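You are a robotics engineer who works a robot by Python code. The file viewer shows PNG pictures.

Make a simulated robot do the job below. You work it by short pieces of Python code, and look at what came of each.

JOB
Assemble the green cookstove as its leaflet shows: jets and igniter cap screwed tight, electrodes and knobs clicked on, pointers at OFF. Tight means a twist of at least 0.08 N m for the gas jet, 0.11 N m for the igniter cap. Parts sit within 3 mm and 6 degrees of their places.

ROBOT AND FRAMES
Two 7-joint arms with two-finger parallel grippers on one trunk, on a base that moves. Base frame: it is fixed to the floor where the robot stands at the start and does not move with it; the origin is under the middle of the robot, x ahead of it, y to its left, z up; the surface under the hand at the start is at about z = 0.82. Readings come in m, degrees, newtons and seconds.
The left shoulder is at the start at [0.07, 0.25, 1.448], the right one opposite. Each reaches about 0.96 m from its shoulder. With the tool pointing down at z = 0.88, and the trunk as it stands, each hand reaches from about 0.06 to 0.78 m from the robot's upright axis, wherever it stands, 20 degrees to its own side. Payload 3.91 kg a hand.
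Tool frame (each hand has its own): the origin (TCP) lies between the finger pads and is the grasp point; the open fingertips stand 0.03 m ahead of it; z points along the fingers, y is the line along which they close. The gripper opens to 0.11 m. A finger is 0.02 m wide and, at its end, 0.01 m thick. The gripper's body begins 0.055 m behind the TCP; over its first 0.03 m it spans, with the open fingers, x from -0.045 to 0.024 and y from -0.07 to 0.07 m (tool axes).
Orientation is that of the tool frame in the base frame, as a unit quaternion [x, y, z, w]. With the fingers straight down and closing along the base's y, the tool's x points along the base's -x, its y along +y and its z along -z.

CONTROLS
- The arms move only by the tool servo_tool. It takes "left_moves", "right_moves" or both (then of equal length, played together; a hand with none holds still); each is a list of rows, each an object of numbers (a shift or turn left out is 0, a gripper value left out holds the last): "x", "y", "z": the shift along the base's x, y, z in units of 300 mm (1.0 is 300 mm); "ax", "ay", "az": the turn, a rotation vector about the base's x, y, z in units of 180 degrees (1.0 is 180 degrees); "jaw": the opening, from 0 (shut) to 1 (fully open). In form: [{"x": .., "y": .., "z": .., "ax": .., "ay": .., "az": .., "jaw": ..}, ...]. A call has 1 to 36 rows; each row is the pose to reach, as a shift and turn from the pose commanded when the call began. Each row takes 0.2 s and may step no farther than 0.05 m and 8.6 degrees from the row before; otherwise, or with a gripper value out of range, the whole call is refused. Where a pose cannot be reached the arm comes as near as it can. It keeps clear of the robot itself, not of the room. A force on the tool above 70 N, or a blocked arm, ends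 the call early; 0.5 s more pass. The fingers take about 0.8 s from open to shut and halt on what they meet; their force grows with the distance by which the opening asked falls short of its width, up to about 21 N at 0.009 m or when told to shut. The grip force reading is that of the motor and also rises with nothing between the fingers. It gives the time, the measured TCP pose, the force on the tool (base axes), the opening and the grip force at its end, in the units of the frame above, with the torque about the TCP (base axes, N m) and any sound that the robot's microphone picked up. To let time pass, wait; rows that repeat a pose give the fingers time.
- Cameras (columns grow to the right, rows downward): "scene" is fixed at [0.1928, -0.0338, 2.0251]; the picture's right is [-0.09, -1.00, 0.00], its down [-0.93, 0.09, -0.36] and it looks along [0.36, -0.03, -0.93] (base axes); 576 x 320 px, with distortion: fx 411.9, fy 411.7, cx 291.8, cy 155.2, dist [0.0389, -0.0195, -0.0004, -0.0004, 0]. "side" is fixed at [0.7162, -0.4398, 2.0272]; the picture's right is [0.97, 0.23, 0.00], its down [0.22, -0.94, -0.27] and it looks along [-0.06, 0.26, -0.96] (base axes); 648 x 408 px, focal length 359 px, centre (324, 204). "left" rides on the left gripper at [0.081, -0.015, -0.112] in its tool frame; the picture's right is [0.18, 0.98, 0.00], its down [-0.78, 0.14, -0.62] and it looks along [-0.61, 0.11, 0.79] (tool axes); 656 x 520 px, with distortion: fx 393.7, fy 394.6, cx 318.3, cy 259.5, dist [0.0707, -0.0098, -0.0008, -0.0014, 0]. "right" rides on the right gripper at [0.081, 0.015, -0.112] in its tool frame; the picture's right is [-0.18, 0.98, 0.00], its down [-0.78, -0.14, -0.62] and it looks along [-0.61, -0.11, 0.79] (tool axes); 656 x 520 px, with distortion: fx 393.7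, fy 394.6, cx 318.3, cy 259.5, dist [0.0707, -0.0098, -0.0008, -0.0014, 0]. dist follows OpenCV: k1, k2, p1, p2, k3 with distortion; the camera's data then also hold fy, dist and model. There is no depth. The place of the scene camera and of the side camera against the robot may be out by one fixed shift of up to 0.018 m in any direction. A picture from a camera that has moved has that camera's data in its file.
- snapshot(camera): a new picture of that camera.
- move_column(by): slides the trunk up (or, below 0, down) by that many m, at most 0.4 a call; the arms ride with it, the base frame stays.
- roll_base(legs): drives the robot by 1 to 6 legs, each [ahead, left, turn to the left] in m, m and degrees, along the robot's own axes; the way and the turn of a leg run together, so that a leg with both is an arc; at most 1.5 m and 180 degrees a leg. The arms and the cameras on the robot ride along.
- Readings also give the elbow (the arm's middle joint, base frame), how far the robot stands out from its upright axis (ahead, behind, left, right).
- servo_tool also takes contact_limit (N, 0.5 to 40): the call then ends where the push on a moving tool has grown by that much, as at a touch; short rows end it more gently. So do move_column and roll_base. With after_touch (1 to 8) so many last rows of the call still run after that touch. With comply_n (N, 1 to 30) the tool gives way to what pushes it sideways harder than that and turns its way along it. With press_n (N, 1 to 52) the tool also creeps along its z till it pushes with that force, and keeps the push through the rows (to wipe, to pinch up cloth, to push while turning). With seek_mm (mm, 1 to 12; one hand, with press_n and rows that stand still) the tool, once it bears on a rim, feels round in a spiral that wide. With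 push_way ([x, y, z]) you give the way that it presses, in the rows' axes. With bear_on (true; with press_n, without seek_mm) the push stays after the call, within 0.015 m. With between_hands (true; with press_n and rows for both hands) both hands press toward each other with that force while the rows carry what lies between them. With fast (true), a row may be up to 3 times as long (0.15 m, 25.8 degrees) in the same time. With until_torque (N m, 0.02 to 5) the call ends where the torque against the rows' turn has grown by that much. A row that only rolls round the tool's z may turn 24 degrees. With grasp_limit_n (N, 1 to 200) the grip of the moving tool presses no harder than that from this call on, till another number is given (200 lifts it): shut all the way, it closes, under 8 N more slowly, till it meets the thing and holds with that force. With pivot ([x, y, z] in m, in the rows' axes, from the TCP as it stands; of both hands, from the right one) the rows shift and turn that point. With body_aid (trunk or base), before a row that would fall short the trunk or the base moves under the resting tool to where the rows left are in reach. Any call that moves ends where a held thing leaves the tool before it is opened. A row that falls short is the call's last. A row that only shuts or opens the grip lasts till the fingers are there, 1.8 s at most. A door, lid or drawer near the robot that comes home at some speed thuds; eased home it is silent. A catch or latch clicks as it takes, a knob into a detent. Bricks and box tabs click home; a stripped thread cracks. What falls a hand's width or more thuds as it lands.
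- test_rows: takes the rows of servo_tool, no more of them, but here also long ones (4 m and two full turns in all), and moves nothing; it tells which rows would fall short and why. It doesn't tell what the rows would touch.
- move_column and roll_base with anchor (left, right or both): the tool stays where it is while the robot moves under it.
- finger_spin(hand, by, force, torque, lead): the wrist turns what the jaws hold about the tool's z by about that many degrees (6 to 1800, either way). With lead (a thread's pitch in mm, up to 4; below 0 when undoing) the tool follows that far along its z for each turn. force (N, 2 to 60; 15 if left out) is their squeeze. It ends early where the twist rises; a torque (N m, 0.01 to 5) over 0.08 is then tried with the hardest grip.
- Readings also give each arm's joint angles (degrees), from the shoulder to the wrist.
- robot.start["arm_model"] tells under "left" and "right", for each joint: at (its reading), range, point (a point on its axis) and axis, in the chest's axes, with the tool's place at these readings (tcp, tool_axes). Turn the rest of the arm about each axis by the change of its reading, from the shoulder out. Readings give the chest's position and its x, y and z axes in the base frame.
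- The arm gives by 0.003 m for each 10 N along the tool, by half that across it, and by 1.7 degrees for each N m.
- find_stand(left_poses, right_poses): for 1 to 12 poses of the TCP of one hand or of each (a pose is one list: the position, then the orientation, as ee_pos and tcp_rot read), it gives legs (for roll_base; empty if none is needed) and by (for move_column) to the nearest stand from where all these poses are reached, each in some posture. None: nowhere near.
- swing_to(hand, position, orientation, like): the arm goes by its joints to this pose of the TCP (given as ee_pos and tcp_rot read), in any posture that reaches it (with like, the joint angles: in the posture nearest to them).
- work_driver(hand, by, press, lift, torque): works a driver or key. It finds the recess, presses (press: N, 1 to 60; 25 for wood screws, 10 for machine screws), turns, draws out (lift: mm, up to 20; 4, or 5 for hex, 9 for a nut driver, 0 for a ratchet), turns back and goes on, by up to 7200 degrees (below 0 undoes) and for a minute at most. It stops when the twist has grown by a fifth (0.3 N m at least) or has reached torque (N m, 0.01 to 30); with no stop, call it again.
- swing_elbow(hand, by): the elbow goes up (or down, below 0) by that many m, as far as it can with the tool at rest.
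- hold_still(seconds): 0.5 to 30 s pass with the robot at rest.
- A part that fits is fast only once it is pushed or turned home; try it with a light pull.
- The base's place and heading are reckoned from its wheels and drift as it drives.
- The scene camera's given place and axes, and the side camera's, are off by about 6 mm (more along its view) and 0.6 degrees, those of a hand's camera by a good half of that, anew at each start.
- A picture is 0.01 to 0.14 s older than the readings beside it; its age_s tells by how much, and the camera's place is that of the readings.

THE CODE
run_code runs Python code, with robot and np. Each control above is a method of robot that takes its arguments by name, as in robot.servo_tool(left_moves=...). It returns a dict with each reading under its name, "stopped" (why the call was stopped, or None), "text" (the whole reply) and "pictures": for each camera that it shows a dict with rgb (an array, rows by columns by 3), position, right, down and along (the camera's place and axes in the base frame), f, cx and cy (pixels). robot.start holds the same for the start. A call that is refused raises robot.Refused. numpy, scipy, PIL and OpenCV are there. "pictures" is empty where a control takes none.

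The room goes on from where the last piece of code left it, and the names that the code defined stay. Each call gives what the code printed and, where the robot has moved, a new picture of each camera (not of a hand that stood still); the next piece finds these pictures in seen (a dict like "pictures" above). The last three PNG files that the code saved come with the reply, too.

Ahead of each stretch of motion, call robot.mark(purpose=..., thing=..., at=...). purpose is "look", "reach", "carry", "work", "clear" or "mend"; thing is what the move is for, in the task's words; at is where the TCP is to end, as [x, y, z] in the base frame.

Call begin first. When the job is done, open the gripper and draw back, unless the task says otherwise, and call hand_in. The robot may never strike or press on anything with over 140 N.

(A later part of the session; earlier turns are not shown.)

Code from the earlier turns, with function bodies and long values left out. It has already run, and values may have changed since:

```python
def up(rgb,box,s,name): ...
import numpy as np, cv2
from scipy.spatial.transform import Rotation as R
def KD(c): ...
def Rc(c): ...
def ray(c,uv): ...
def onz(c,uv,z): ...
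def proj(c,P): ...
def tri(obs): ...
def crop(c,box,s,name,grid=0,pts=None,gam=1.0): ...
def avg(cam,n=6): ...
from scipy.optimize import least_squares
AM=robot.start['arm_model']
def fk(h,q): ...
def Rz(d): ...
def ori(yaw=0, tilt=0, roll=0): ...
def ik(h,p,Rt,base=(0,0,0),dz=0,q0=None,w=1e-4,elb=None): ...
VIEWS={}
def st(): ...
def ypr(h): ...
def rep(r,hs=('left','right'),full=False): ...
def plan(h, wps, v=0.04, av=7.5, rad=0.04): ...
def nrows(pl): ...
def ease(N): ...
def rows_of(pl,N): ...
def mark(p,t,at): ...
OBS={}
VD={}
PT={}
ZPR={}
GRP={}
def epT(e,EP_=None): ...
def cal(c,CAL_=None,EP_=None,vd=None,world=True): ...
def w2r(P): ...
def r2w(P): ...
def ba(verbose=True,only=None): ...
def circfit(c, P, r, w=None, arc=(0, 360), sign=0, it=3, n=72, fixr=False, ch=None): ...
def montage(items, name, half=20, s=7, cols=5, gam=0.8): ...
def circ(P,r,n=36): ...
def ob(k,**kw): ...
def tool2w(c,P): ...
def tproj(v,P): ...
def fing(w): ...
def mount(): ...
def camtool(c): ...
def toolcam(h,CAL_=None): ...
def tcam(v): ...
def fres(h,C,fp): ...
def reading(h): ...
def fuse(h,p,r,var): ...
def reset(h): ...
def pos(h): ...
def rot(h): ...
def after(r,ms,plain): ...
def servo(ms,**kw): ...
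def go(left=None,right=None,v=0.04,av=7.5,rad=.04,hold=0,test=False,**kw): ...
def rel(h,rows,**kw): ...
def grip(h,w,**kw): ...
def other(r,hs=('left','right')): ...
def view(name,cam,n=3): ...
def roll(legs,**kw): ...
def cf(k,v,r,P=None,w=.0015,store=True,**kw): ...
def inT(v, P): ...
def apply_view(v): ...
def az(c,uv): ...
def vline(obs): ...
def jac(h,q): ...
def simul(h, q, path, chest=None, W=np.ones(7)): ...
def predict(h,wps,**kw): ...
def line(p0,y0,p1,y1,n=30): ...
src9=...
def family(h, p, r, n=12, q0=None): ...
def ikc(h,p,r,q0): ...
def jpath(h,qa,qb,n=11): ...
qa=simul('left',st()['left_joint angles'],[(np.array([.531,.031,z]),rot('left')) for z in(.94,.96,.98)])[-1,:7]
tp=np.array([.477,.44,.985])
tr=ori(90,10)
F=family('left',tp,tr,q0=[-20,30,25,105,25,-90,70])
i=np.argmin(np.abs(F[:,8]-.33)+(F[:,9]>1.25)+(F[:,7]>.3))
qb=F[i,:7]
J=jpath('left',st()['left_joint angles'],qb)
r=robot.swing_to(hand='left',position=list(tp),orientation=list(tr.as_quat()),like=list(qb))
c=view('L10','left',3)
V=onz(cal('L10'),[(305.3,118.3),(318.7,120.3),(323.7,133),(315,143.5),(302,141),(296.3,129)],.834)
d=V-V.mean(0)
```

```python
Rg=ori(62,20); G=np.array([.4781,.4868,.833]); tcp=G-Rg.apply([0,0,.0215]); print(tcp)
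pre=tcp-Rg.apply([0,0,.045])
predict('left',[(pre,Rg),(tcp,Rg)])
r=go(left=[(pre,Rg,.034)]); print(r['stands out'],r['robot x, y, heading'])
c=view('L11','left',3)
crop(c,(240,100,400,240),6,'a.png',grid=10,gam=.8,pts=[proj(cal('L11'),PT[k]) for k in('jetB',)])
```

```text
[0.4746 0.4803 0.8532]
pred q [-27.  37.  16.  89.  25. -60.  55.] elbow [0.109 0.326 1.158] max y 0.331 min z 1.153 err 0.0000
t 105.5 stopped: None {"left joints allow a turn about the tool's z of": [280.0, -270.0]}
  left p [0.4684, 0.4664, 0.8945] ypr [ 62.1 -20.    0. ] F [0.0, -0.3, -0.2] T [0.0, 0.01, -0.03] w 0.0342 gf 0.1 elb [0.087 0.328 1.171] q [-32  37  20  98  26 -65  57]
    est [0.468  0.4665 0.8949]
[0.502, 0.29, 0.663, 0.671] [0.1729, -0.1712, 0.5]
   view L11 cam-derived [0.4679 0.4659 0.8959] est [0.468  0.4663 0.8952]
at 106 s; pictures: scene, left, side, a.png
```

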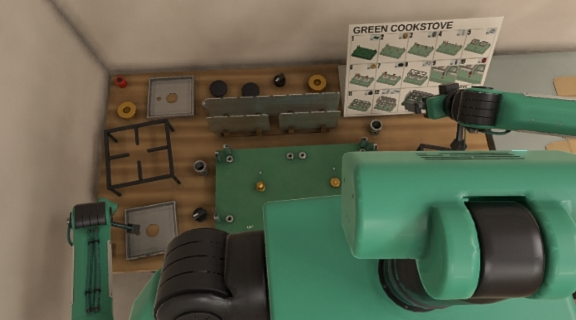

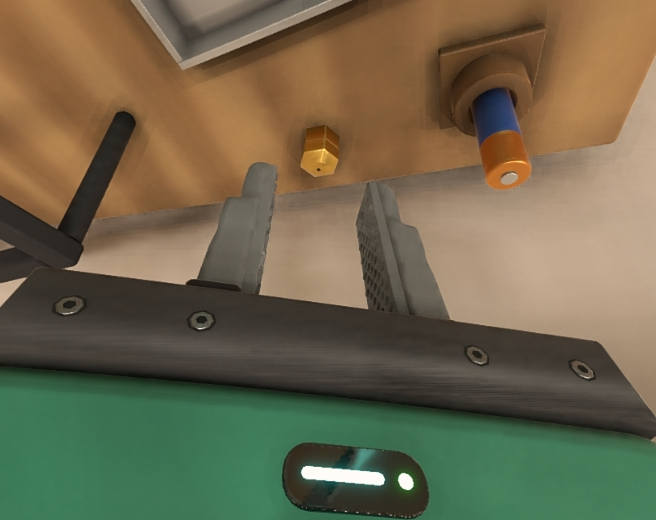

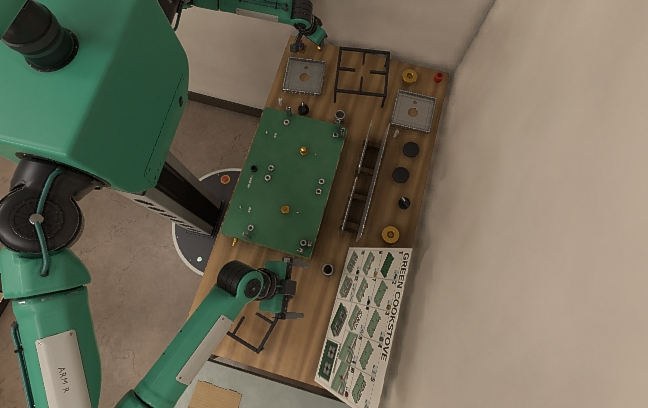

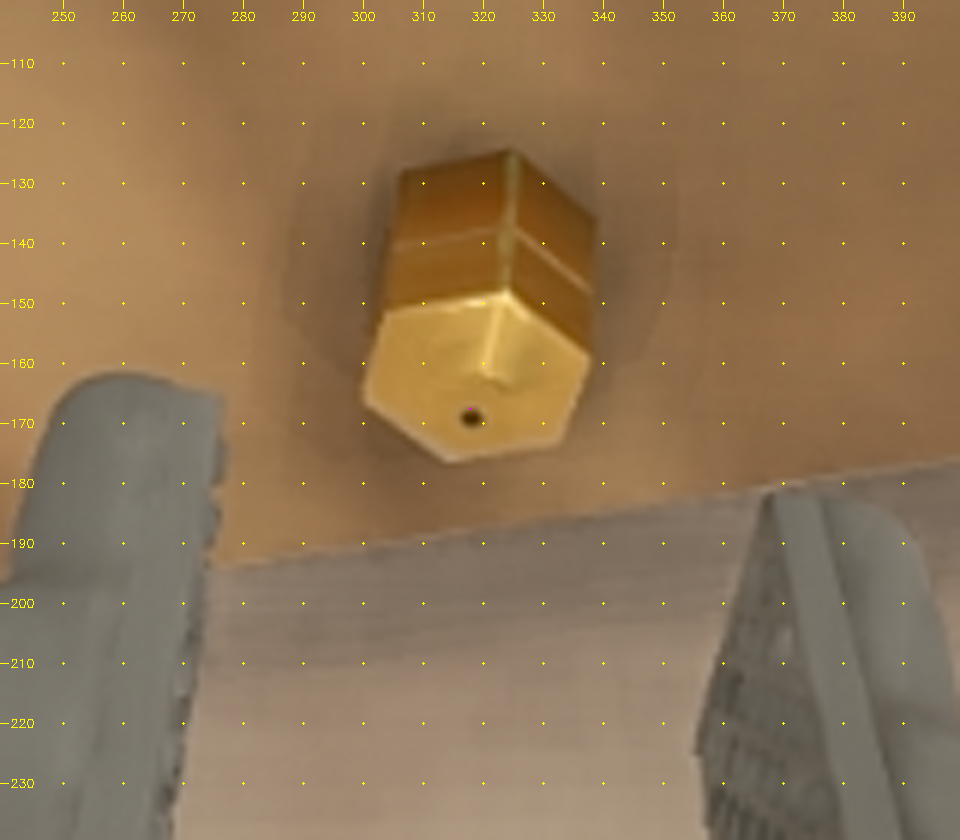

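```python
ob('jetB',L11=(318,169)); ob('battTop',L11=(509.5,178)); ob('trayAbl',L11=(182.5,69))
ba(False,only=['jetB','battTop','trayAbl']); apply_view('L11'); print(VD['L11'])
G=np.r_[PT['jetB'][:2],.833]; tcp=G-Rg.apply([0,0,.0215]); print(tcp)
r=go(left=[(tcp,Rg)],v=.018); print(r['stands out'])
grip('left',0)
c=view('L12','left',2)
crop(c,(240,130,400,270),6,'a.png',grid=10,gam=.8,pts=[proj(cal('L12'),PT['jetB'])])
```

```text
jetB [0.4782 0.4866 0.8397] [0.6 0.8 0.5] {'S0': 1.4}
battTop [0.4038 0.4755 0.8739] [0.6 1.  1.1] {}
trayAbl [0.5143 0.4297 0.835 ] [0.6 0.8 1.2] {}
[ 0.0002 -0.0001 -0.0003 -0.0001 -0.      0.0001]
[0.4747 0.4801 0.8532]
t 106.7 stopped: None {"left joints allow a turn about the tool's z of": [280.0, -260.0]}
  left p [0.4744, 0.4801, 0.8533] ypr [ 62. -20.  -0.] F [0.8, 0.2, 0.7] T [0.0, -0.01, 0.0] w 0.0342 gf 0.0 elb [0.107 0.325 1.157] q [-27  36  16  90  25 -60  54]
    est [0.4746 0.4801 0.8532]
[0.502, 0.29, 0.677, 0.671]
t 107.3 stopped: None {"left joints allow a turn about the tool's z of": [280.0, -260.0]}
  left p [0.4743, 0.4803, 0.8534] ypr [ 62.1 -20.   -0. ] F [0.3, -0.3, -0.3] T [-0.01, -0.02, -0.02] w 0.0177 gf 21.9 elb [0.106 0.322 1.155] q [-27  36  16  90  25 -60  54]
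    {'left_mean force': [-0.11, -0.34, -0.27]}
    est [0.4746 0.4801 0.8533]
   view L12 cam-derived [0.4741 0.4802 0.8532] est [0.4745 0.4802 0.8533]
at 107 s; pictures: scene, left, side, a.png
```

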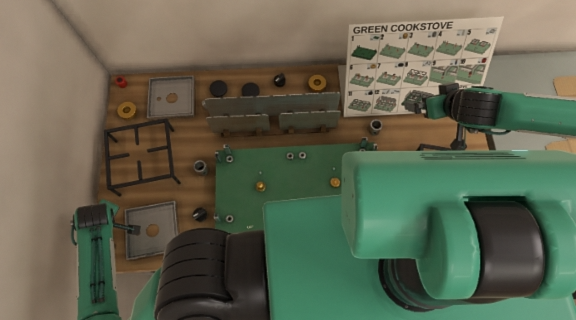

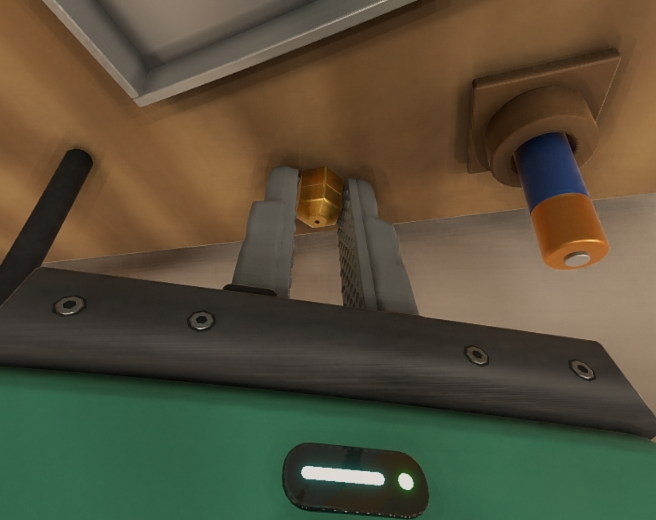

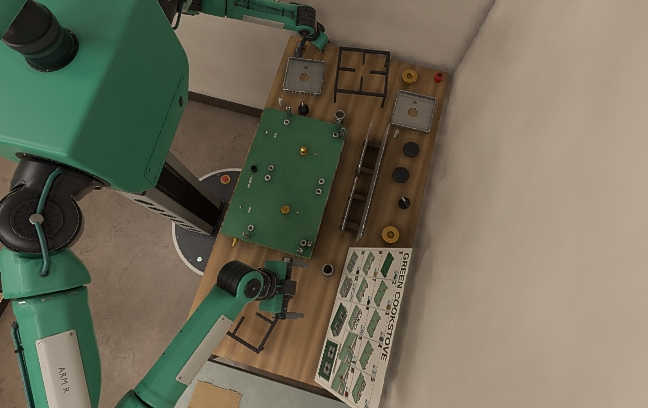

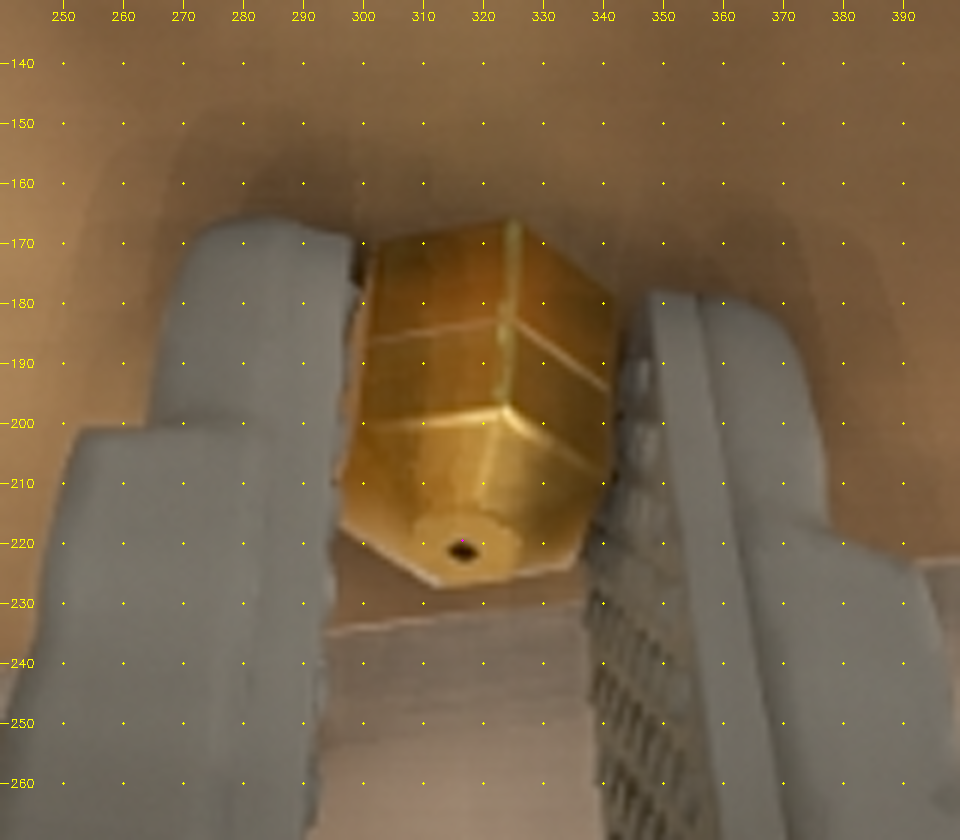

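```python
ob('jetB',L12=(316.7,221.3)); ob('battTop',L12=(576.5,259.5)); ob('trayAbl',L12=(139,105.5))
ba(False,only=['jetB','battTop','trayAbl']); apply_view('L12'); 
JT=inT('L12',PT['jetB']); print(JT)
S=PT['seatR']
for yw in(0,-30,-60):
    Rp=ori(yw,20); top=np.r_[S[:2],.896+.022+.0196]; tcp=top-Rp.apply(JT)
    wp=[(pos('left')+[-.005,-.01,.06],),([.48,.30,1.0],ori(45,20)),([.50,-.05,1.0],ori(yw*.8+5,20)),(tcp,Rp),([S[0],S[1],.925],ori(yw))]
    o=predict('left',wp,rad=.06); print(np.round(o[[20,29,39]],2))
    go(left=wp,rad=.06,test=True)
```

```text
jetB [0.4781 0.4866 0.8398] [0.5 0.7 0.5] {'S0': 1.4}
battTop [0.4039 0.4753 0.8741] [0.5 0.9 0.8] {}
trayAbl [0.5143 0.4298 0.8346] [0.6 0.6 0.9] {}
[-0.0024 -0.0003  0.0146]
pred q [   1.    0.  -43.  103.    1. -103.   44.] elbow [0.258 0.072 1.049] max y 0.332 min z 1.048 err 0.0000
[[ -21.37   31.26  -19.01  134.85    3.51  -91.     55.85    0.13    0.28    1.12    0.  ]
 [  -4.61    9.53  -49.34  117.5   -12.79  -94.63   49.23    0.22    0.13    1.05    0.  ]
 [   0.93    0.46  -43.45  102.87    1.15 -103.38   43.71    0.26    0.07    1.05    0.  ]]
23 every row is in reach
pred q [   7.    6.  -51.  103.   10. -103.   23.] elbow [0.298 0.109 1.054] max y 0.332 min z 1.053 err 0.0000
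[[ -21.99   36.38  -19.25  135.22    9.16  -85.22   46.62    0.13    0.31    1.14    0.  ]
 [  -0.88   16.87  -50.91  119.75    1.09  -88.07   27.08    0.24    0.18    1.06    0.  ]
 [   6.95    6.02  -50.97  102.87    9.57 -102.55   22.7     0.3     0.11    1.05    0.  ]]
23 every row is in reach
pred q [  14.   11.  -59.  103.   18. -100.    2.] elbow [0.341 0.14  1.067] max y 0.347 min z 1.067 err 0.0000
[[ -22.06   41.7   -19.68  135.14   15.35  -79.48   36.94    0.14    0.34    1.16    0.  ]
 [   5.09   22.96  -53.06  119.5    17.13  -83.3     3.59    0.28    0.22    1.08    0.  ]
 [  13.84   10.78  -59.27  102.87   17.84 -100.43    1.58    0.34    0.14    1.07    0.  ]]
26 every row is in reach
at 107 s; pictures: scene, side
```

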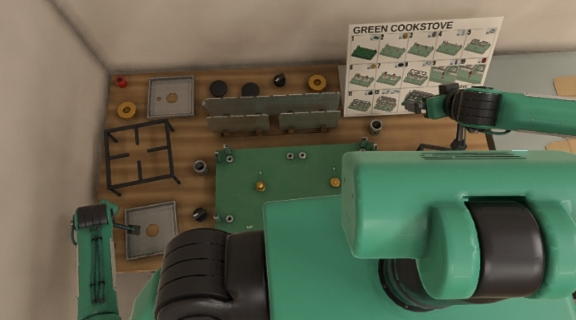

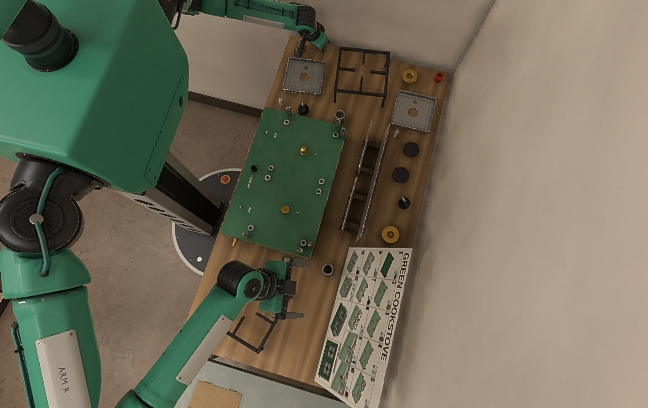

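```python
Rp=ori(0,20); top=np.r_[S[:2],.896+.022+.0196]; tcp=top-Rp.apply(JT)
mark('carry','gas jet',tcp-[0,0,.026])
wp=[(pos('left')+[-.005,-.01,.065],),([.48,.30,.99],ori(45,20)),([.505,-.08,.99],ori(5,20)),(tcp,Rp)]
go(left=wp,rad=.06)
c=view('L13','left',3)
crop(c,(220,80,420,260),6,'a.png',grid=10,gam=.8,pts=[proj(cal('L13'),PT['seatR']),proj(cal('L13'),PT['seatR']+[0,0,.0078]),proj(cal('L13'),PT['pinR'])]+list(tproj('L13',[JT])))
```

```text
t 112.3 stopped: None {"left joints allow a turn about the tool's z of": [320.0, -60.0]}
  left p [0.5135, -0.1802, 0.9516] ypr [ -0.1 -20.1   0.1] F [0.3, -0.5, 0.1] T [0.01, -0.02, 0.0] w 0.0177 gf 21.2 elb [0.217 0.104 1.05 ] q [ -4   5 -51 113 -16 -93  48]
    est [ 0.5135 -0.1802  0.9516]
   view L13 cam-derived [ 0.5126 -0.1799  0.9504] est [ 0.5131 -0.1801  0.951 ]
at 112 s; pictures: scene, left, side, a.png
```

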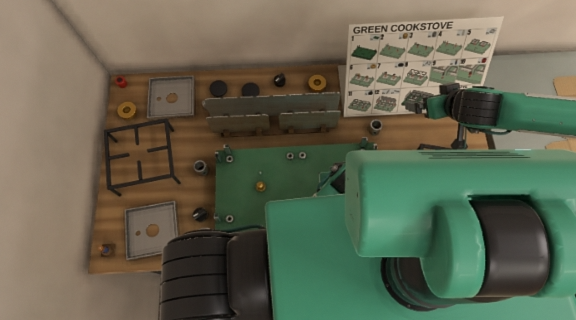

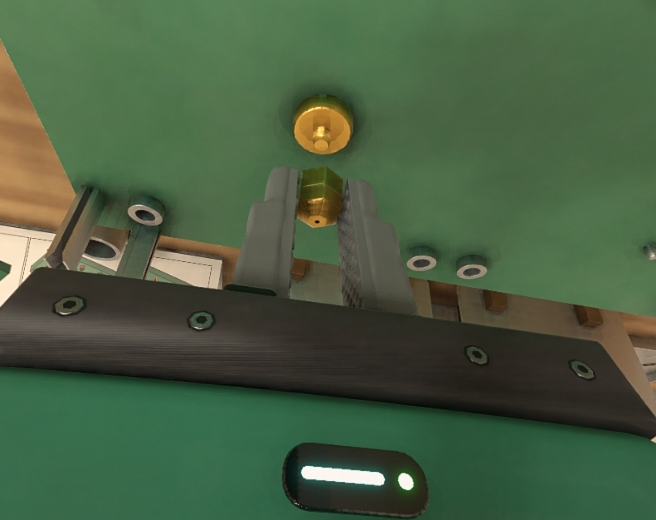

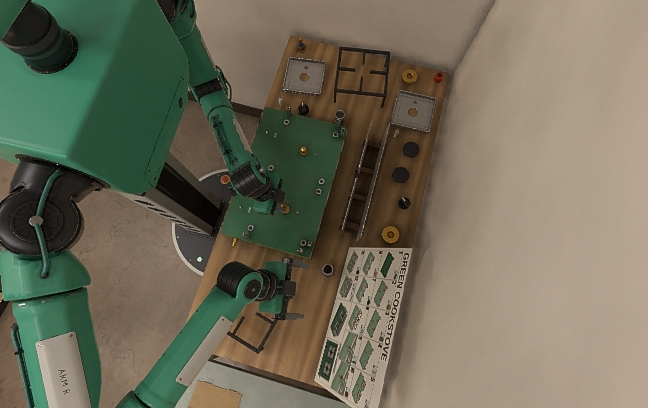

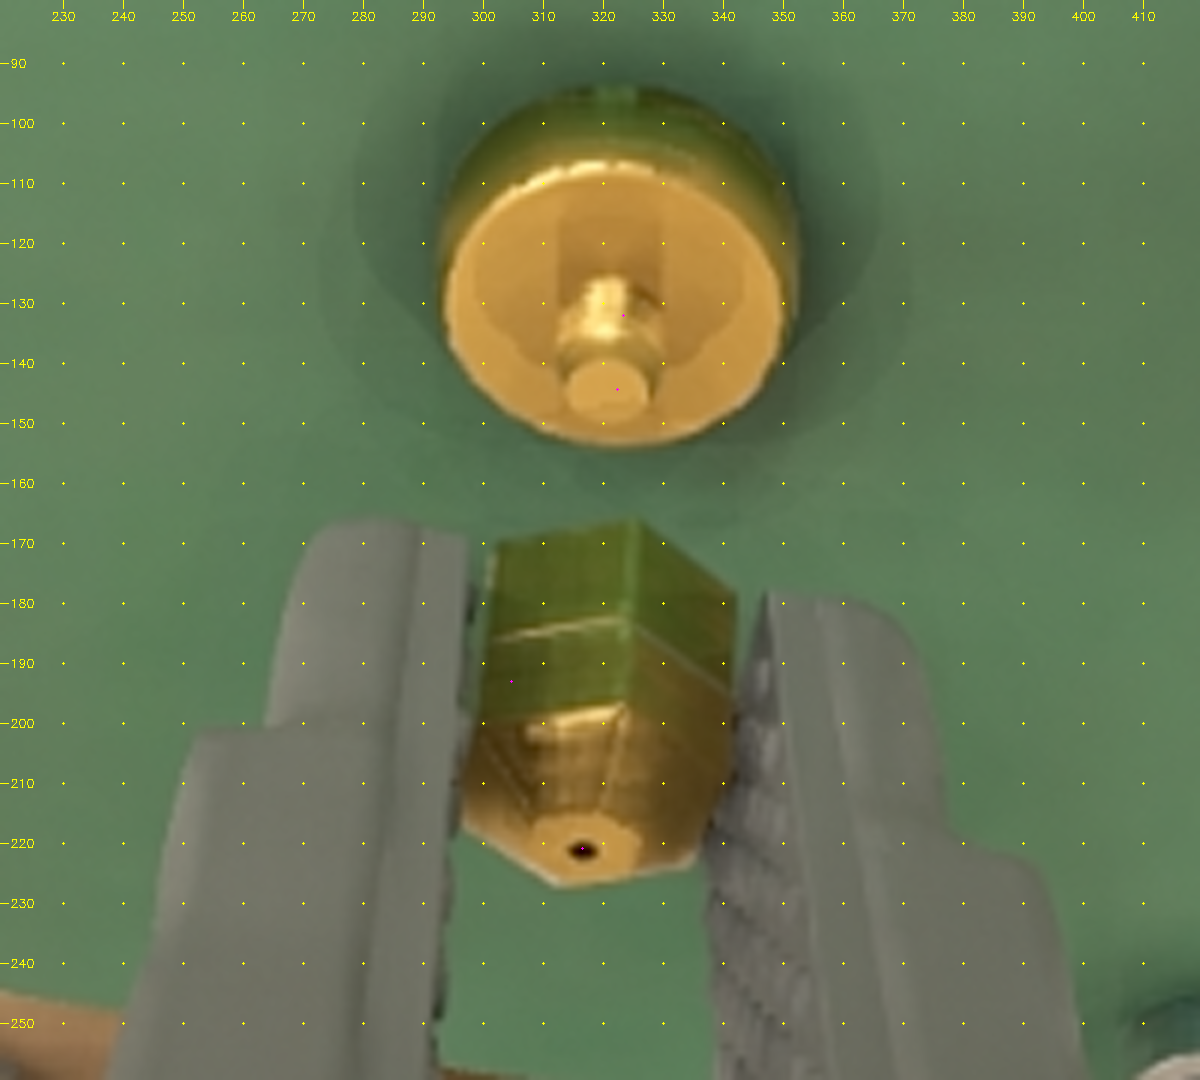

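```python
it=[]
cf('seatR','L13',.0126,P=onz(cal('L13'),(321.8,131),.888),ch=[1,-.5,0],sign=-1,w=.001)
for k in('sBR','sBM1','sBM2'): cf(k,'L13',.0096,sign=-1,w=.002)
ob('studR',L13=(320.6,144.5),R0=(316.2,222)); GRP['stud']=['studL','studR']
for v,uv in(('L7',(252.3,98.7)),('L8',(420.5,188.5)),('L9',(420,153.5)),('L6',(220.3,191))): it.append((v,v,uv)); ob('pinL',**{v:uv})
montage(it,'a.png',half=35,s=5,cols=4)
ba(only=['seatR','studR','pinL','pinR','sBR','sBM1','sBM2']); apply_view('L13'); print(VD['L13'])
print('jet top now',pos('left')+rot('left').apply(JT))
```

```text
seatR L13 [ 0.5212 -0.1808  0.888 ] r 0.01254 e 0.00008 [321.689  132.0964]
sBR L13 [ 0.6044 -0.2714  0.8886] r 0.00951 e 0.00009 [144.8182 215.2326]
sBM1 L13 [ 0.6118 -0.0968  0.8886] r 0.00955 e 0.00012 [420.9896 263.0297]
sBM2 L13 [ 0.6133 -0.061   0.8886] r 0.00954 e 0.00013 [471.2635 271.5676]
scene [  0.2  -2.5 -14.3] [ 0.55  0.65 -0.1 ] sd [4.  4.1 2.2]
side [ -1.    2.5 -12.4] [-0.29 -0.03  0.27] sd [4.2 3.6 3.8]
left [-4.  -0.4  0.4] [-0.36 -0.08 -0.49] sd [0.5 0.4 0.7]
right [ 0.1 -1.5  2.4] [0.09 0.07 0.04] sd [0.5 0.5 0.7]
FP [0.0097 0.03   0.001  0.0097] [np.float64(0.5), np.float64(0.4)]
epoch 0 [1.1 1.2] 0.03
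sBR [ 0.6065 -0.2721  0.8878] [0.7 0.6 0.9] {}
sBM1 [ 0.6135 -0.096   0.8879] [0.7 0.5 0.9] {}
sBM2 [ 0.6148 -0.06    0.8879] [0.7 0.6 0.9] {}
seatR [ 0.5224 -0.1806  0.8869] [0.8 0.5 1. ] {}
pinL [0.5728 0.0295 0.8864] [0.3 0.3 0.8] {}
pinR [ 0.564  -0.1825  0.8865] [0.7 0.6 0.9] {}
studR [ 0.5231 -0.1806  0.8943] [0.9 0.5 1. ] {}
[-0.      0.0001  0.0004 -0.0003 -0.0001  0.    ]
jet top now [ 0.5203 -0.1802  0.9384]
at 112 s; pictures: a.png
```

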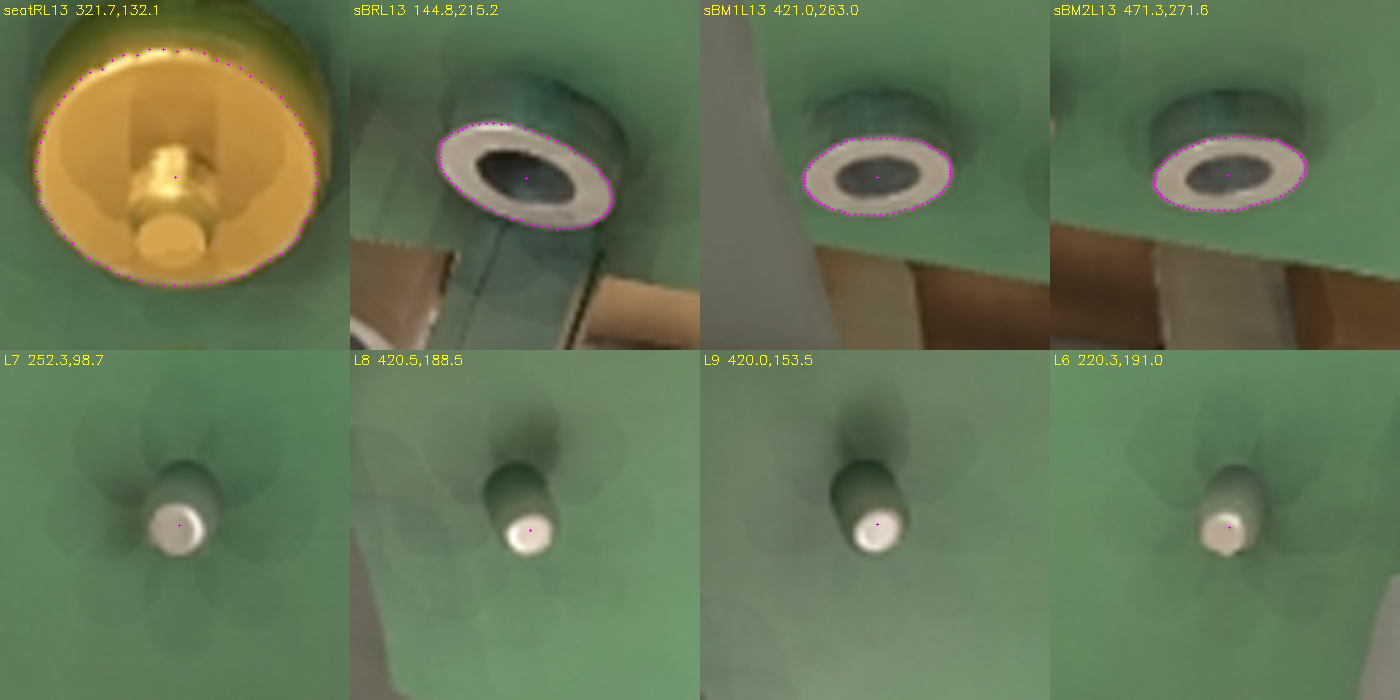

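```python
ob('pinL',L7=(251.6,99.5),L8=(420.3,189.3),L9=(420,154.7),L6=(219,192))
it=[]
cf('sFM2','L7',.0096,P=onz(cal('L7'),(596,229),.888),sign=-1,w=.002)
cf('sBM2','L9',.0096,P=onz(cal('L9'),(546,287),.888),sign=-1,w=.002)
cf('sFL','L6',.0096,P=onz(cal('L6'),(493,318),.888),sign=-1,w=.002,arc=(170,330))
for v,a in(('L8',(-200,0)),('L9',(-220,-20))):
    yw=np.degrees(np.arctan2(*VIEWS[v]['tr'].apply([1,0,0])[[1,0]]))
    cf('seatL',v,.01255,ch=[1,-.5,0],sign=-1,w=.001,arc=(yw-110,yw+110),fixr=True)
montage(it,'a.png',half=40,s=4,cols=5)
ba(only=['seatR','studR','seatL','studL','pinL','pinR','sBR','sBM1','sBM2','sFR','sFM1','sFM2','sFL','sBL']); apply_view('L13'); print(VD['L13'])
print(np.mean([PT[k] for k in('sFR','sBR','sFM1','sBM1')],0),np.mean([PT[k] for k in('sFL','sBL','sFM2','sBM2')],0))
JT=inT('L12',PT['jetB'])
print('jet top now',pos('left')+rot('left').apply(JT))
```

```text
sFM2 L7 [ 0.4394 -0.0534  0.888 ] r 0.00908 e 0.00008 [596.4972 229.3379]
sBM2 L9 [ 0.6153 -0.0602  0.888 ] r 0.00953 e 0.00007 [546.498  286.9418]
sFL L6 [0.4465 0.1226 0.888 ] r 0.00942 e 0.00004 [493.2454 318.5324]
seatL L8 [0.5307 0.0316 0.8868] r 0.01255 e 0.00030 [318.7593 187.5239]
seatL L9 [0.5302 0.0314 0.8868] r 0.01255 e 0.00032 [317.3932 185.1586]
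scene [  0.4  -2.5 -14.1] [ 0.54  0.65 -0.09] sd [4.  4.  2.2]
side [ -0.8   2.6 -12.2] [-0.3  -0.04  0.28] sd [4.2 3.6 3.7]
left [-4.  -0.3  0.5] [-0.34 -0.11 -0.47] sd [0.5 0.3 0.6]
right [ 0.2 -1.5  2.5] [0.08 0.05 0.04] sd [0.5 0.5 0.7]
FP [0.0097 0.03   0.001  0.0097] [np.float64(0.5), np.float64(0.3)]
epoch 0 [1.2 1.1] 0.06
sFR [ 0.431  -0.2648  0.8879] [0.7 0.7 0.8] {}
sBR [ 0.6067 -0.2721  0.8878] [0.7 0.6 0.8] {}
sFM1 [ 0.4379 -0.089   0.8879] [0.6 0.6 0.8] {}
sFM2 [ 0.4393 -0.0533  0.8879] [0.5 0.4 0.8] {}
sBM1 [ 0.6137 -0.096   0.8879] [0.6 0.5 0.8] {}
sBM2 [ 0.6152 -0.06    0.8879] [0.4 0.5 0.8] {}
sBL [0.6215 0.1161 0.888 ] [0.5 0.5 0.8] {'L2': 1.2}
sFL [0.4461 0.1227 0.8879] [0.5 0.6 0.8] {}
seatL [0.5306 0.0314 0.8868] [0.3 0.3 0.8] {}
seatR [ 0.5226 -0.1806  0.8869] [0.7 0.5 0.9] {}
pinL [0.5727 0.0295 0.8871] [0.3 0.3 0.8] {}
pinR [ 0.5641 -0.1827  0.8871] [0.6 0.6 0.9] {}
studL [0.5306 0.0315 0.8946] [0.4 0.4 0.9] {}
studR [ 0.5232 -0.1806  0.8945] [0.9 0.5 1. ] {}
[ 0.0001  0.0001  0.0004 -0.0002 -0.0002  0.    ]
[ 0.5223 -0.1805  0.8879] [0.5305 0.0314 0.8879]
jet top now [ 0.5205 -0.1802  0.9385]
at 112 s; pictures: a.png
```

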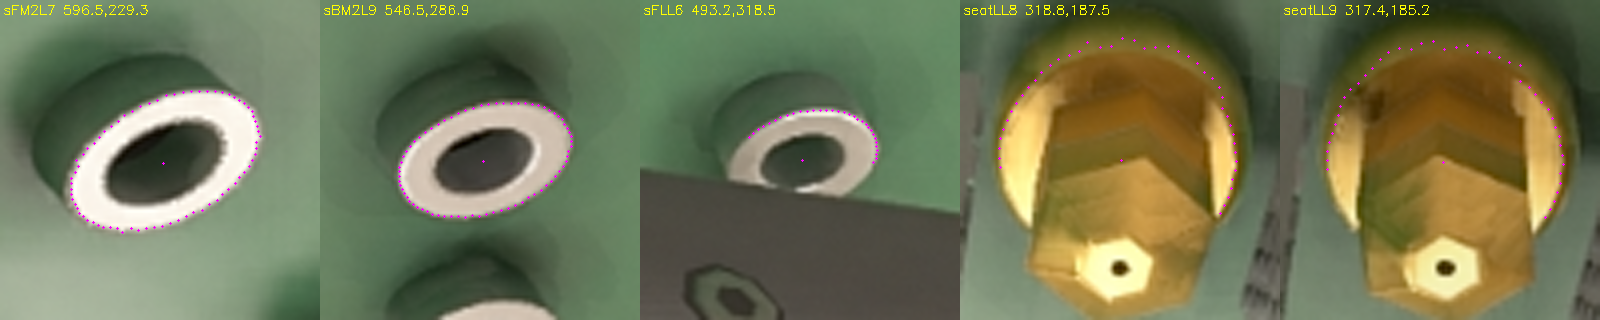

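```python
for v in('L8','L9'): del OBS['seatL'][v]
p=pos('left')+[.0020,-.0004,0]
go(left=[([p[0],p[1],0.9325],Rp)],v=.012)
r=rel('left',[(0,0,-.002*i) for i in range(1,6)],contact_limit=3)
c=view('L14','left',2); crop(c,(240,110,400,250),6,'a.png',grid=10,gam=.8)
```

```text
t 113.2 stopped: None {"left joints allow a turn about the tool's z of": [320.0, -60.0]}
  left p [0.514, -0.1794, 0.933] ypr [ -0. -20.   0.] F [-0.6, 1.1, -0.8] T [0.01, -0.01, 0.0] w 0.0177 gf 20.8 elb [0.219 0.104 1.051] q [ -5   6 -51 110 -16 -90  49]
    est [ 0.5149 -0.1802  0.9326]
t 114.4 stopped: stopped in row 4 (left hand): the force on the tool changed by as much as was asked; the commanded pose now lies on the row's line, as far along as the tool got {"left joints allow a turn about the tool's z of": [320.0, -60.0]}
  left p [0.5147, -0.1803, 0.929] ypr [ -0.1 -20.1   0.1] F [-0.9, -0.4, -0.1] T [-0.03, 0.01, 0.0] w 0.0177 gf 21.0 elb [0.215 0.104 1.05 ] q [ -5   6 -51 109 -16 -89  49]
    est [ 0.5147 -0.1803  0.929 ]
   view L14 cam-derived [ 0.5147 -0.1802  0.929 ] est [ 0.5147 -0.1803  0.929 ]
at 114 s; pictures: scene, left, side, a.png
```

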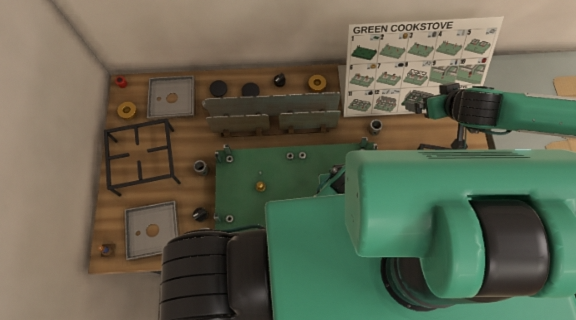

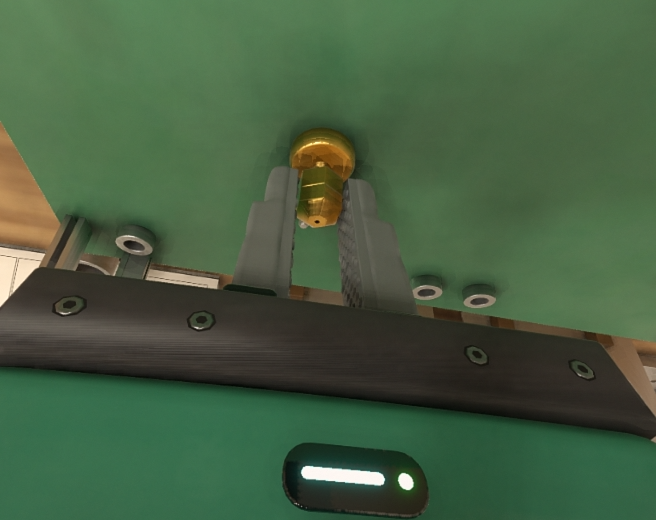

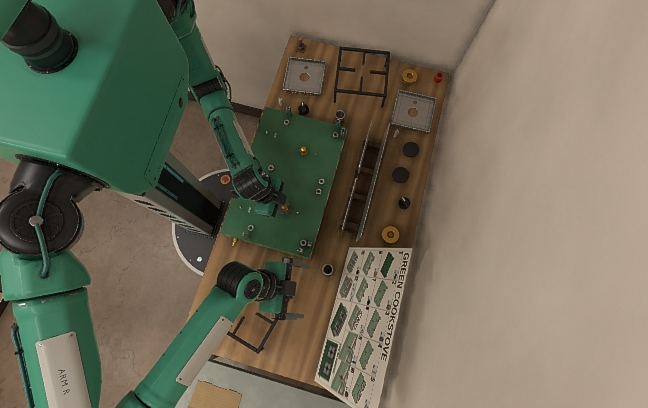

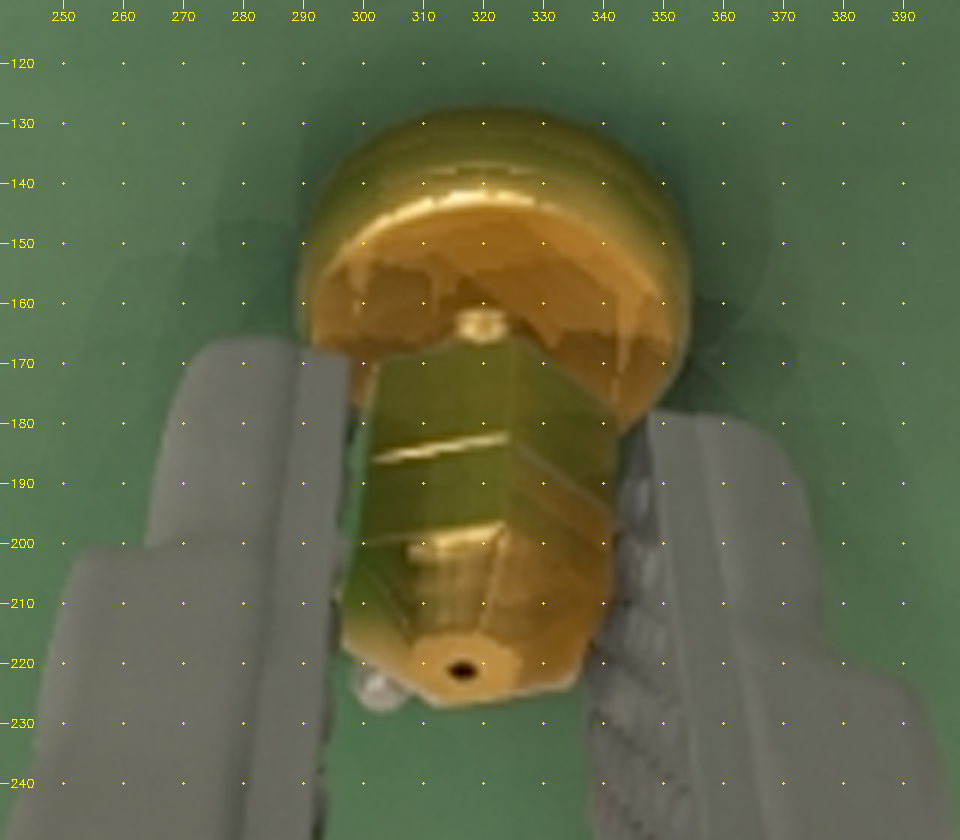

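```python
it=[]
cf('seatR','L14',.01255,P=PT['seatR'],ch=[1,-.5,0],sign=-1,w=.0012,arc=(70,290))
for k in('sBR','sBM1','sBM2'): cf(k,'L14',.0096,sign=-1,w=.002)
montage(it,'a.png',half=40,s=5,cols=4)
ba(False,only=['seatR','studR','jetB']); print(VD['L14'])
c=cal('L14'); JT=inT('L12',PT['jetB']); apply_view('L14'); top=pos('left')+rot('left').apply(JT); print('jet top',top)
for z in(.886,.887,.888,.889):
    P_,r_,e,E=circfit(c,onz(c,OBS['seatR']['L14'],z),.01255,w=.001,arc=(70,290),ch=[1,-.5,0],sign=-1); print(z,P_,r_)
# jet's bottom front vertex and top front vertex on the vertical line through the front vertex
for z in(top[2]-.0196,top[2]-.0206,top[2]-.0186): print(z,onz(c,[(325,166.2),(302.5,169.8),(342.5,179)],z)-top)
for z in(top[2]-.004,top[2]-.005,top[2]-.006): print(z,onz(c,[(323.7,197),(296.3,217),(312,227.3),(335.3,223.5)],z)-top)
```

```text
seatR L14 [ 0.5225 -0.1802  0.8869] r 0.01257 e 0.00012 [321.1657 165.9231]
sBR L14 [ 0.6066 -0.2715  0.8878] r 0.00961 e 0.00012 [133.77  245.441]
sBM1 L14 [ 0.6143 -0.0952  0.8879] r 0.00973 e 0.00019 [425.8526 292.4845]
sBM2 L14 [ 0.6158 -0.0588  0.8879] r 0.00969 e 0.00020 [478.9826 301.0239]
seatR [ 0.5224 -0.1805  0.887 ] [0.7 0.4 0.9] {}
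jetB [0.4782 0.4866 0.8398] [0.5 0.7 0.5] {'S0': 1.4}
studR [ 0.5231 -0.1805  0.8946] [0.8 0.5 1. ] {}
[ 0.0001 -0.0003 -0.0001 -0.0006  0.0002 -0.0003]
jet top [ 0.5221 -0.1808  0.916 ]
0.886 [ 0.5234 -0.1805  0.886 ] 0.012646254537097579
0.887 [ 0.5224 -0.1806  0.887 ] 0.01255580478549642
0.888 [ 0.5214 -0.1807  0.888 ] 0.01244938619480721
0.889 [ 0.5205 -0.1808  0.889 ] 0.012341261069815647
0.8963775413606261 [[-0.0091  0.0005 -0.0196]
 [-0.0052 -0.0077 -0.0196]
 [-0.004   0.0086 -0.0196]]
0.8953775413606261 [[-0.0082  0.0007 -0.0206]
 [-0.0042 -0.0076 -0.0206]
 [-0.0029  0.0088 -0.0206]]
0.8973775413606261 [[-0.0101  0.0004 -0.0186]
 [-0.0062 -0.0077 -0.0186]
 [-0.005   0.0084 -0.0186]]
0.911977541360626 [[-0.0094  0.0008 -0.004 ]
 [ 0.0047 -0.0075 -0.004 ]
 [ 0.0097 -0.0004 -0.004 ]
 [ 0.0049  0.0082 -0.004 ]]
0.910977541360626 [[-0.0083  0.0009 -0.005 ]
 [ 0.006  -0.0074 -0.005 ]
 [ 0.0111 -0.0003 -0.005 ]
 [ 0.0062  0.0084 -0.005 ]]
0.909977541360626 [[-0.0071  0.0011 -0.006 ]
 [ 0.0073 -0.0073 -0.006 ]
 [ 0.0124 -0.0001 -0.006 ]
 [ 0.0075  0.0087 -0.006 ]]
at 114 s; pictures: a.png
```

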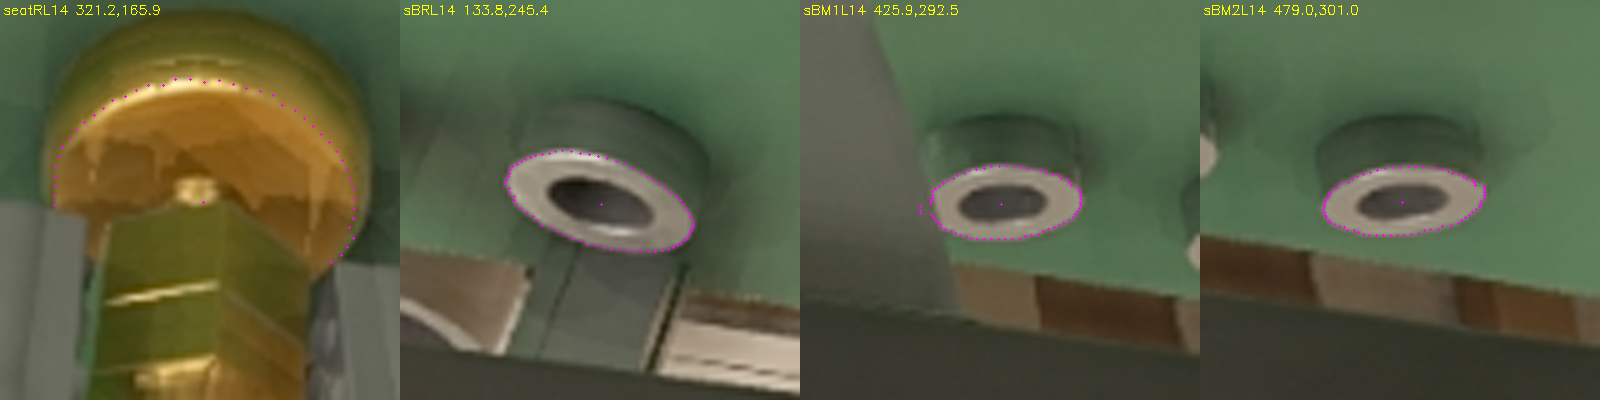

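```python
mark('work','gas jet',[.514,-.180,.9255])
r=rel('left',[(0,0,0)]*3,press_n=8,seek_mm=2,push_way=[0,0,-1])
print(r['text'].split('chest axes')[1])
c=view('L15','left',2); crop(c,(240,110,400,250),6,'a.png',grid=10,gam=.8)
```

```text
t 131.6 stopped: None {"left joints allow a turn about the tool's z of": [320.0, -50.0], 'the left tool went since the first touch': [-0.0002, 0.0001, -0.0014]}
  left p [0.5137, -0.1806, 0.923] ypr [ -0.3 -20.4  -0.3] F [2.1, -1.8, 8.2] T [0.0, -0.04, -0.02] w 0.0177 gf 20.8 elb [0.205 0.1   1.048] q [ -6   5 -50 109 -17 -87  48]
    {'left_mean force': [0.23, -0.51, 7.48]}
    est [ 0.5137 -0.1806  0.923 ]
: [[1.0, 0.005, -0.0019], [-0.005, 1.0, 0.0014], [0.0019, -0.0014, 1.0]]
   view L15 cam-derived [ 0.5134 -0.1804  0.9224] est [ 0.5135 -0.1805  0.9227]
at 132 s; pictures: scene, left, side, a.png
```

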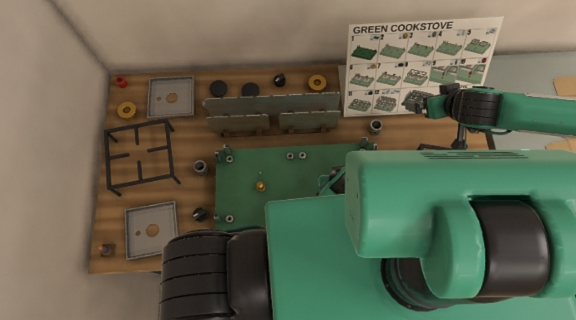

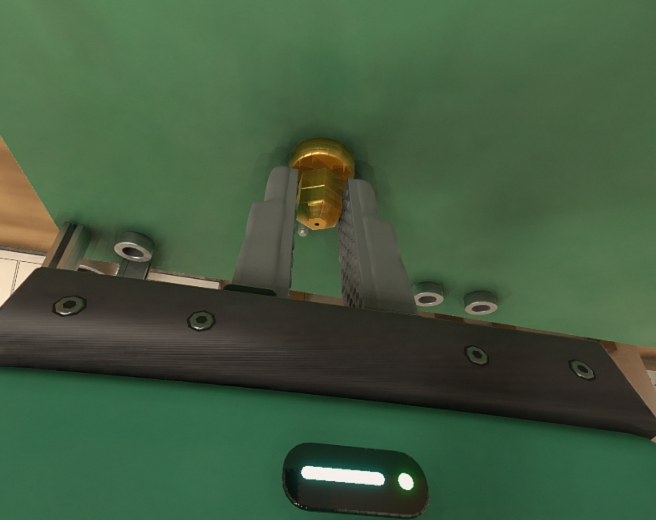

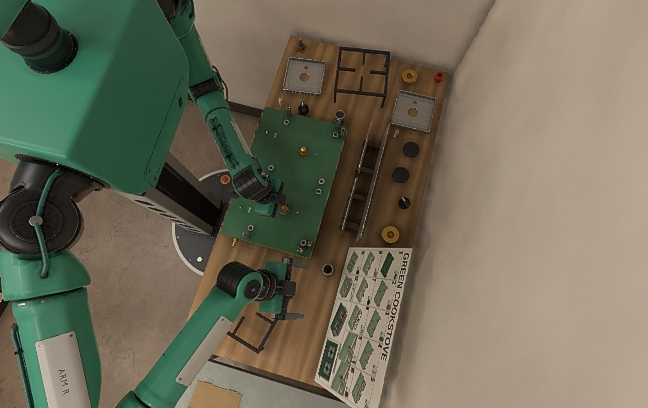

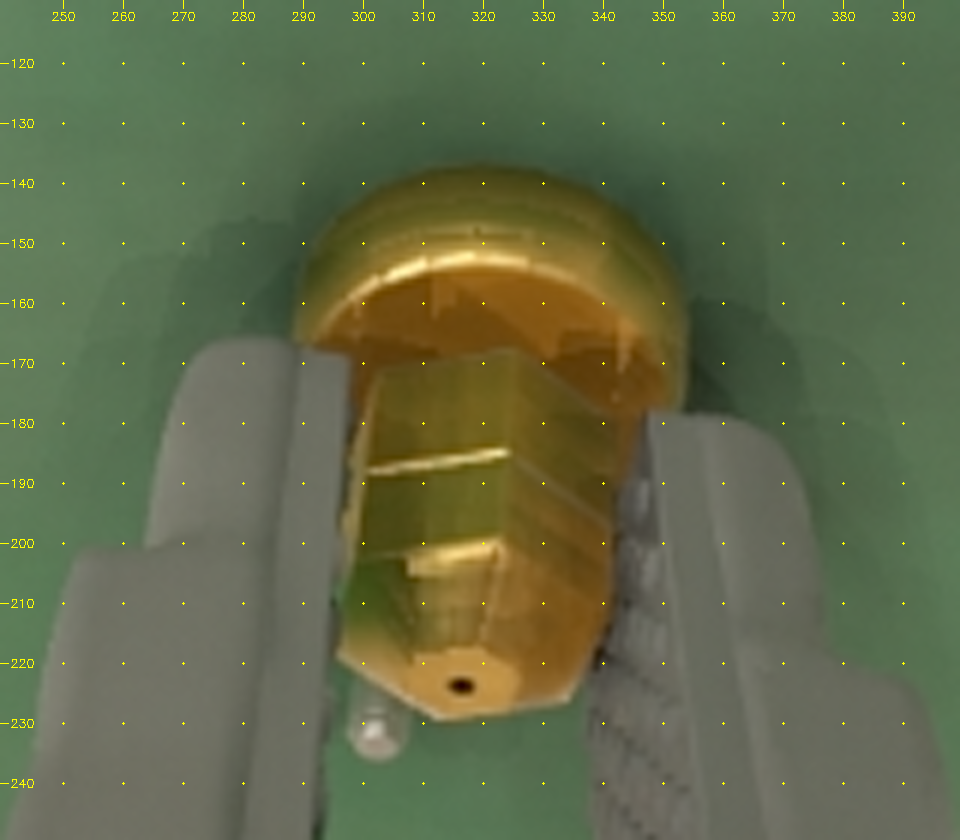

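```python
print(onz(cal('L15'),(316.3,223.7),.9110),onz(cal('L15'),(316.3,223.7),.9100))
X=np.array([.5221,-.1805])
grip('left',.030)
go(left=[([X[0],X[1],.9255],ori(0))],av=6)
c=view('L16','left',2); crop(c,(240,130,400,270),6,'a.png',grid=10,gam=.8,pts=tproj('L16',[[0,0,.0143],[0,0,.0385]]))
predict('left',[(None,ori(-100)),(None,ori(-200)),(None,ori(-300))]);
```

```text
[ 0.521  -0.1809  0.911 ] [ 0.5223 -0.1807  0.91  ]
t 132.6 stopped: None {"left joints allow a turn about the tool's z of": [320.0, -50.0]}
  left p [0.5137, -0.1804, 0.9235] ypr [ -0.3 -20.5  -0.2] F [-0.3, -0.4, -0.4] T [-0.03, -0.03, 0.01] w 0.0298 gf 0.0 elb [0.205 0.1   1.048] q [ -6   5 -50 109 -17 -88  48]
    {'left_mean force': [0.67, -0.03, -0.29]}
    est [ 0.5136 -0.1805  0.923 ]
t 133.9 stopped: None {"left joints allow a turn about the tool's z of": [290.0, -30.0]}
  left p [0.5211, -0.1791, 0.9232] ypr [0.2 0.1 0.1] F [-1.0, -0.4, 1.1] T [0.03, 0.0, 0.03] w 0.0298 gf 0.2 elb [0.244 0.057 1.047] q [  -1   -2  -41  103   -2 -104   41]
    est [ 0.5217 -0.18    0.9247]
   view L16 cam-derived [ 0.5225 -0.1786  0.9219] est [ 0.5219 -0.1796  0.924 ]
pred q [  84.   -5. -140.  111.   58.  -49. -167.] elbow [0.629 0.031 1.39 ] max y 0.187 min z 1.049 err 0.0601
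at 134 s; pictures: scene, left, side, a.png
```

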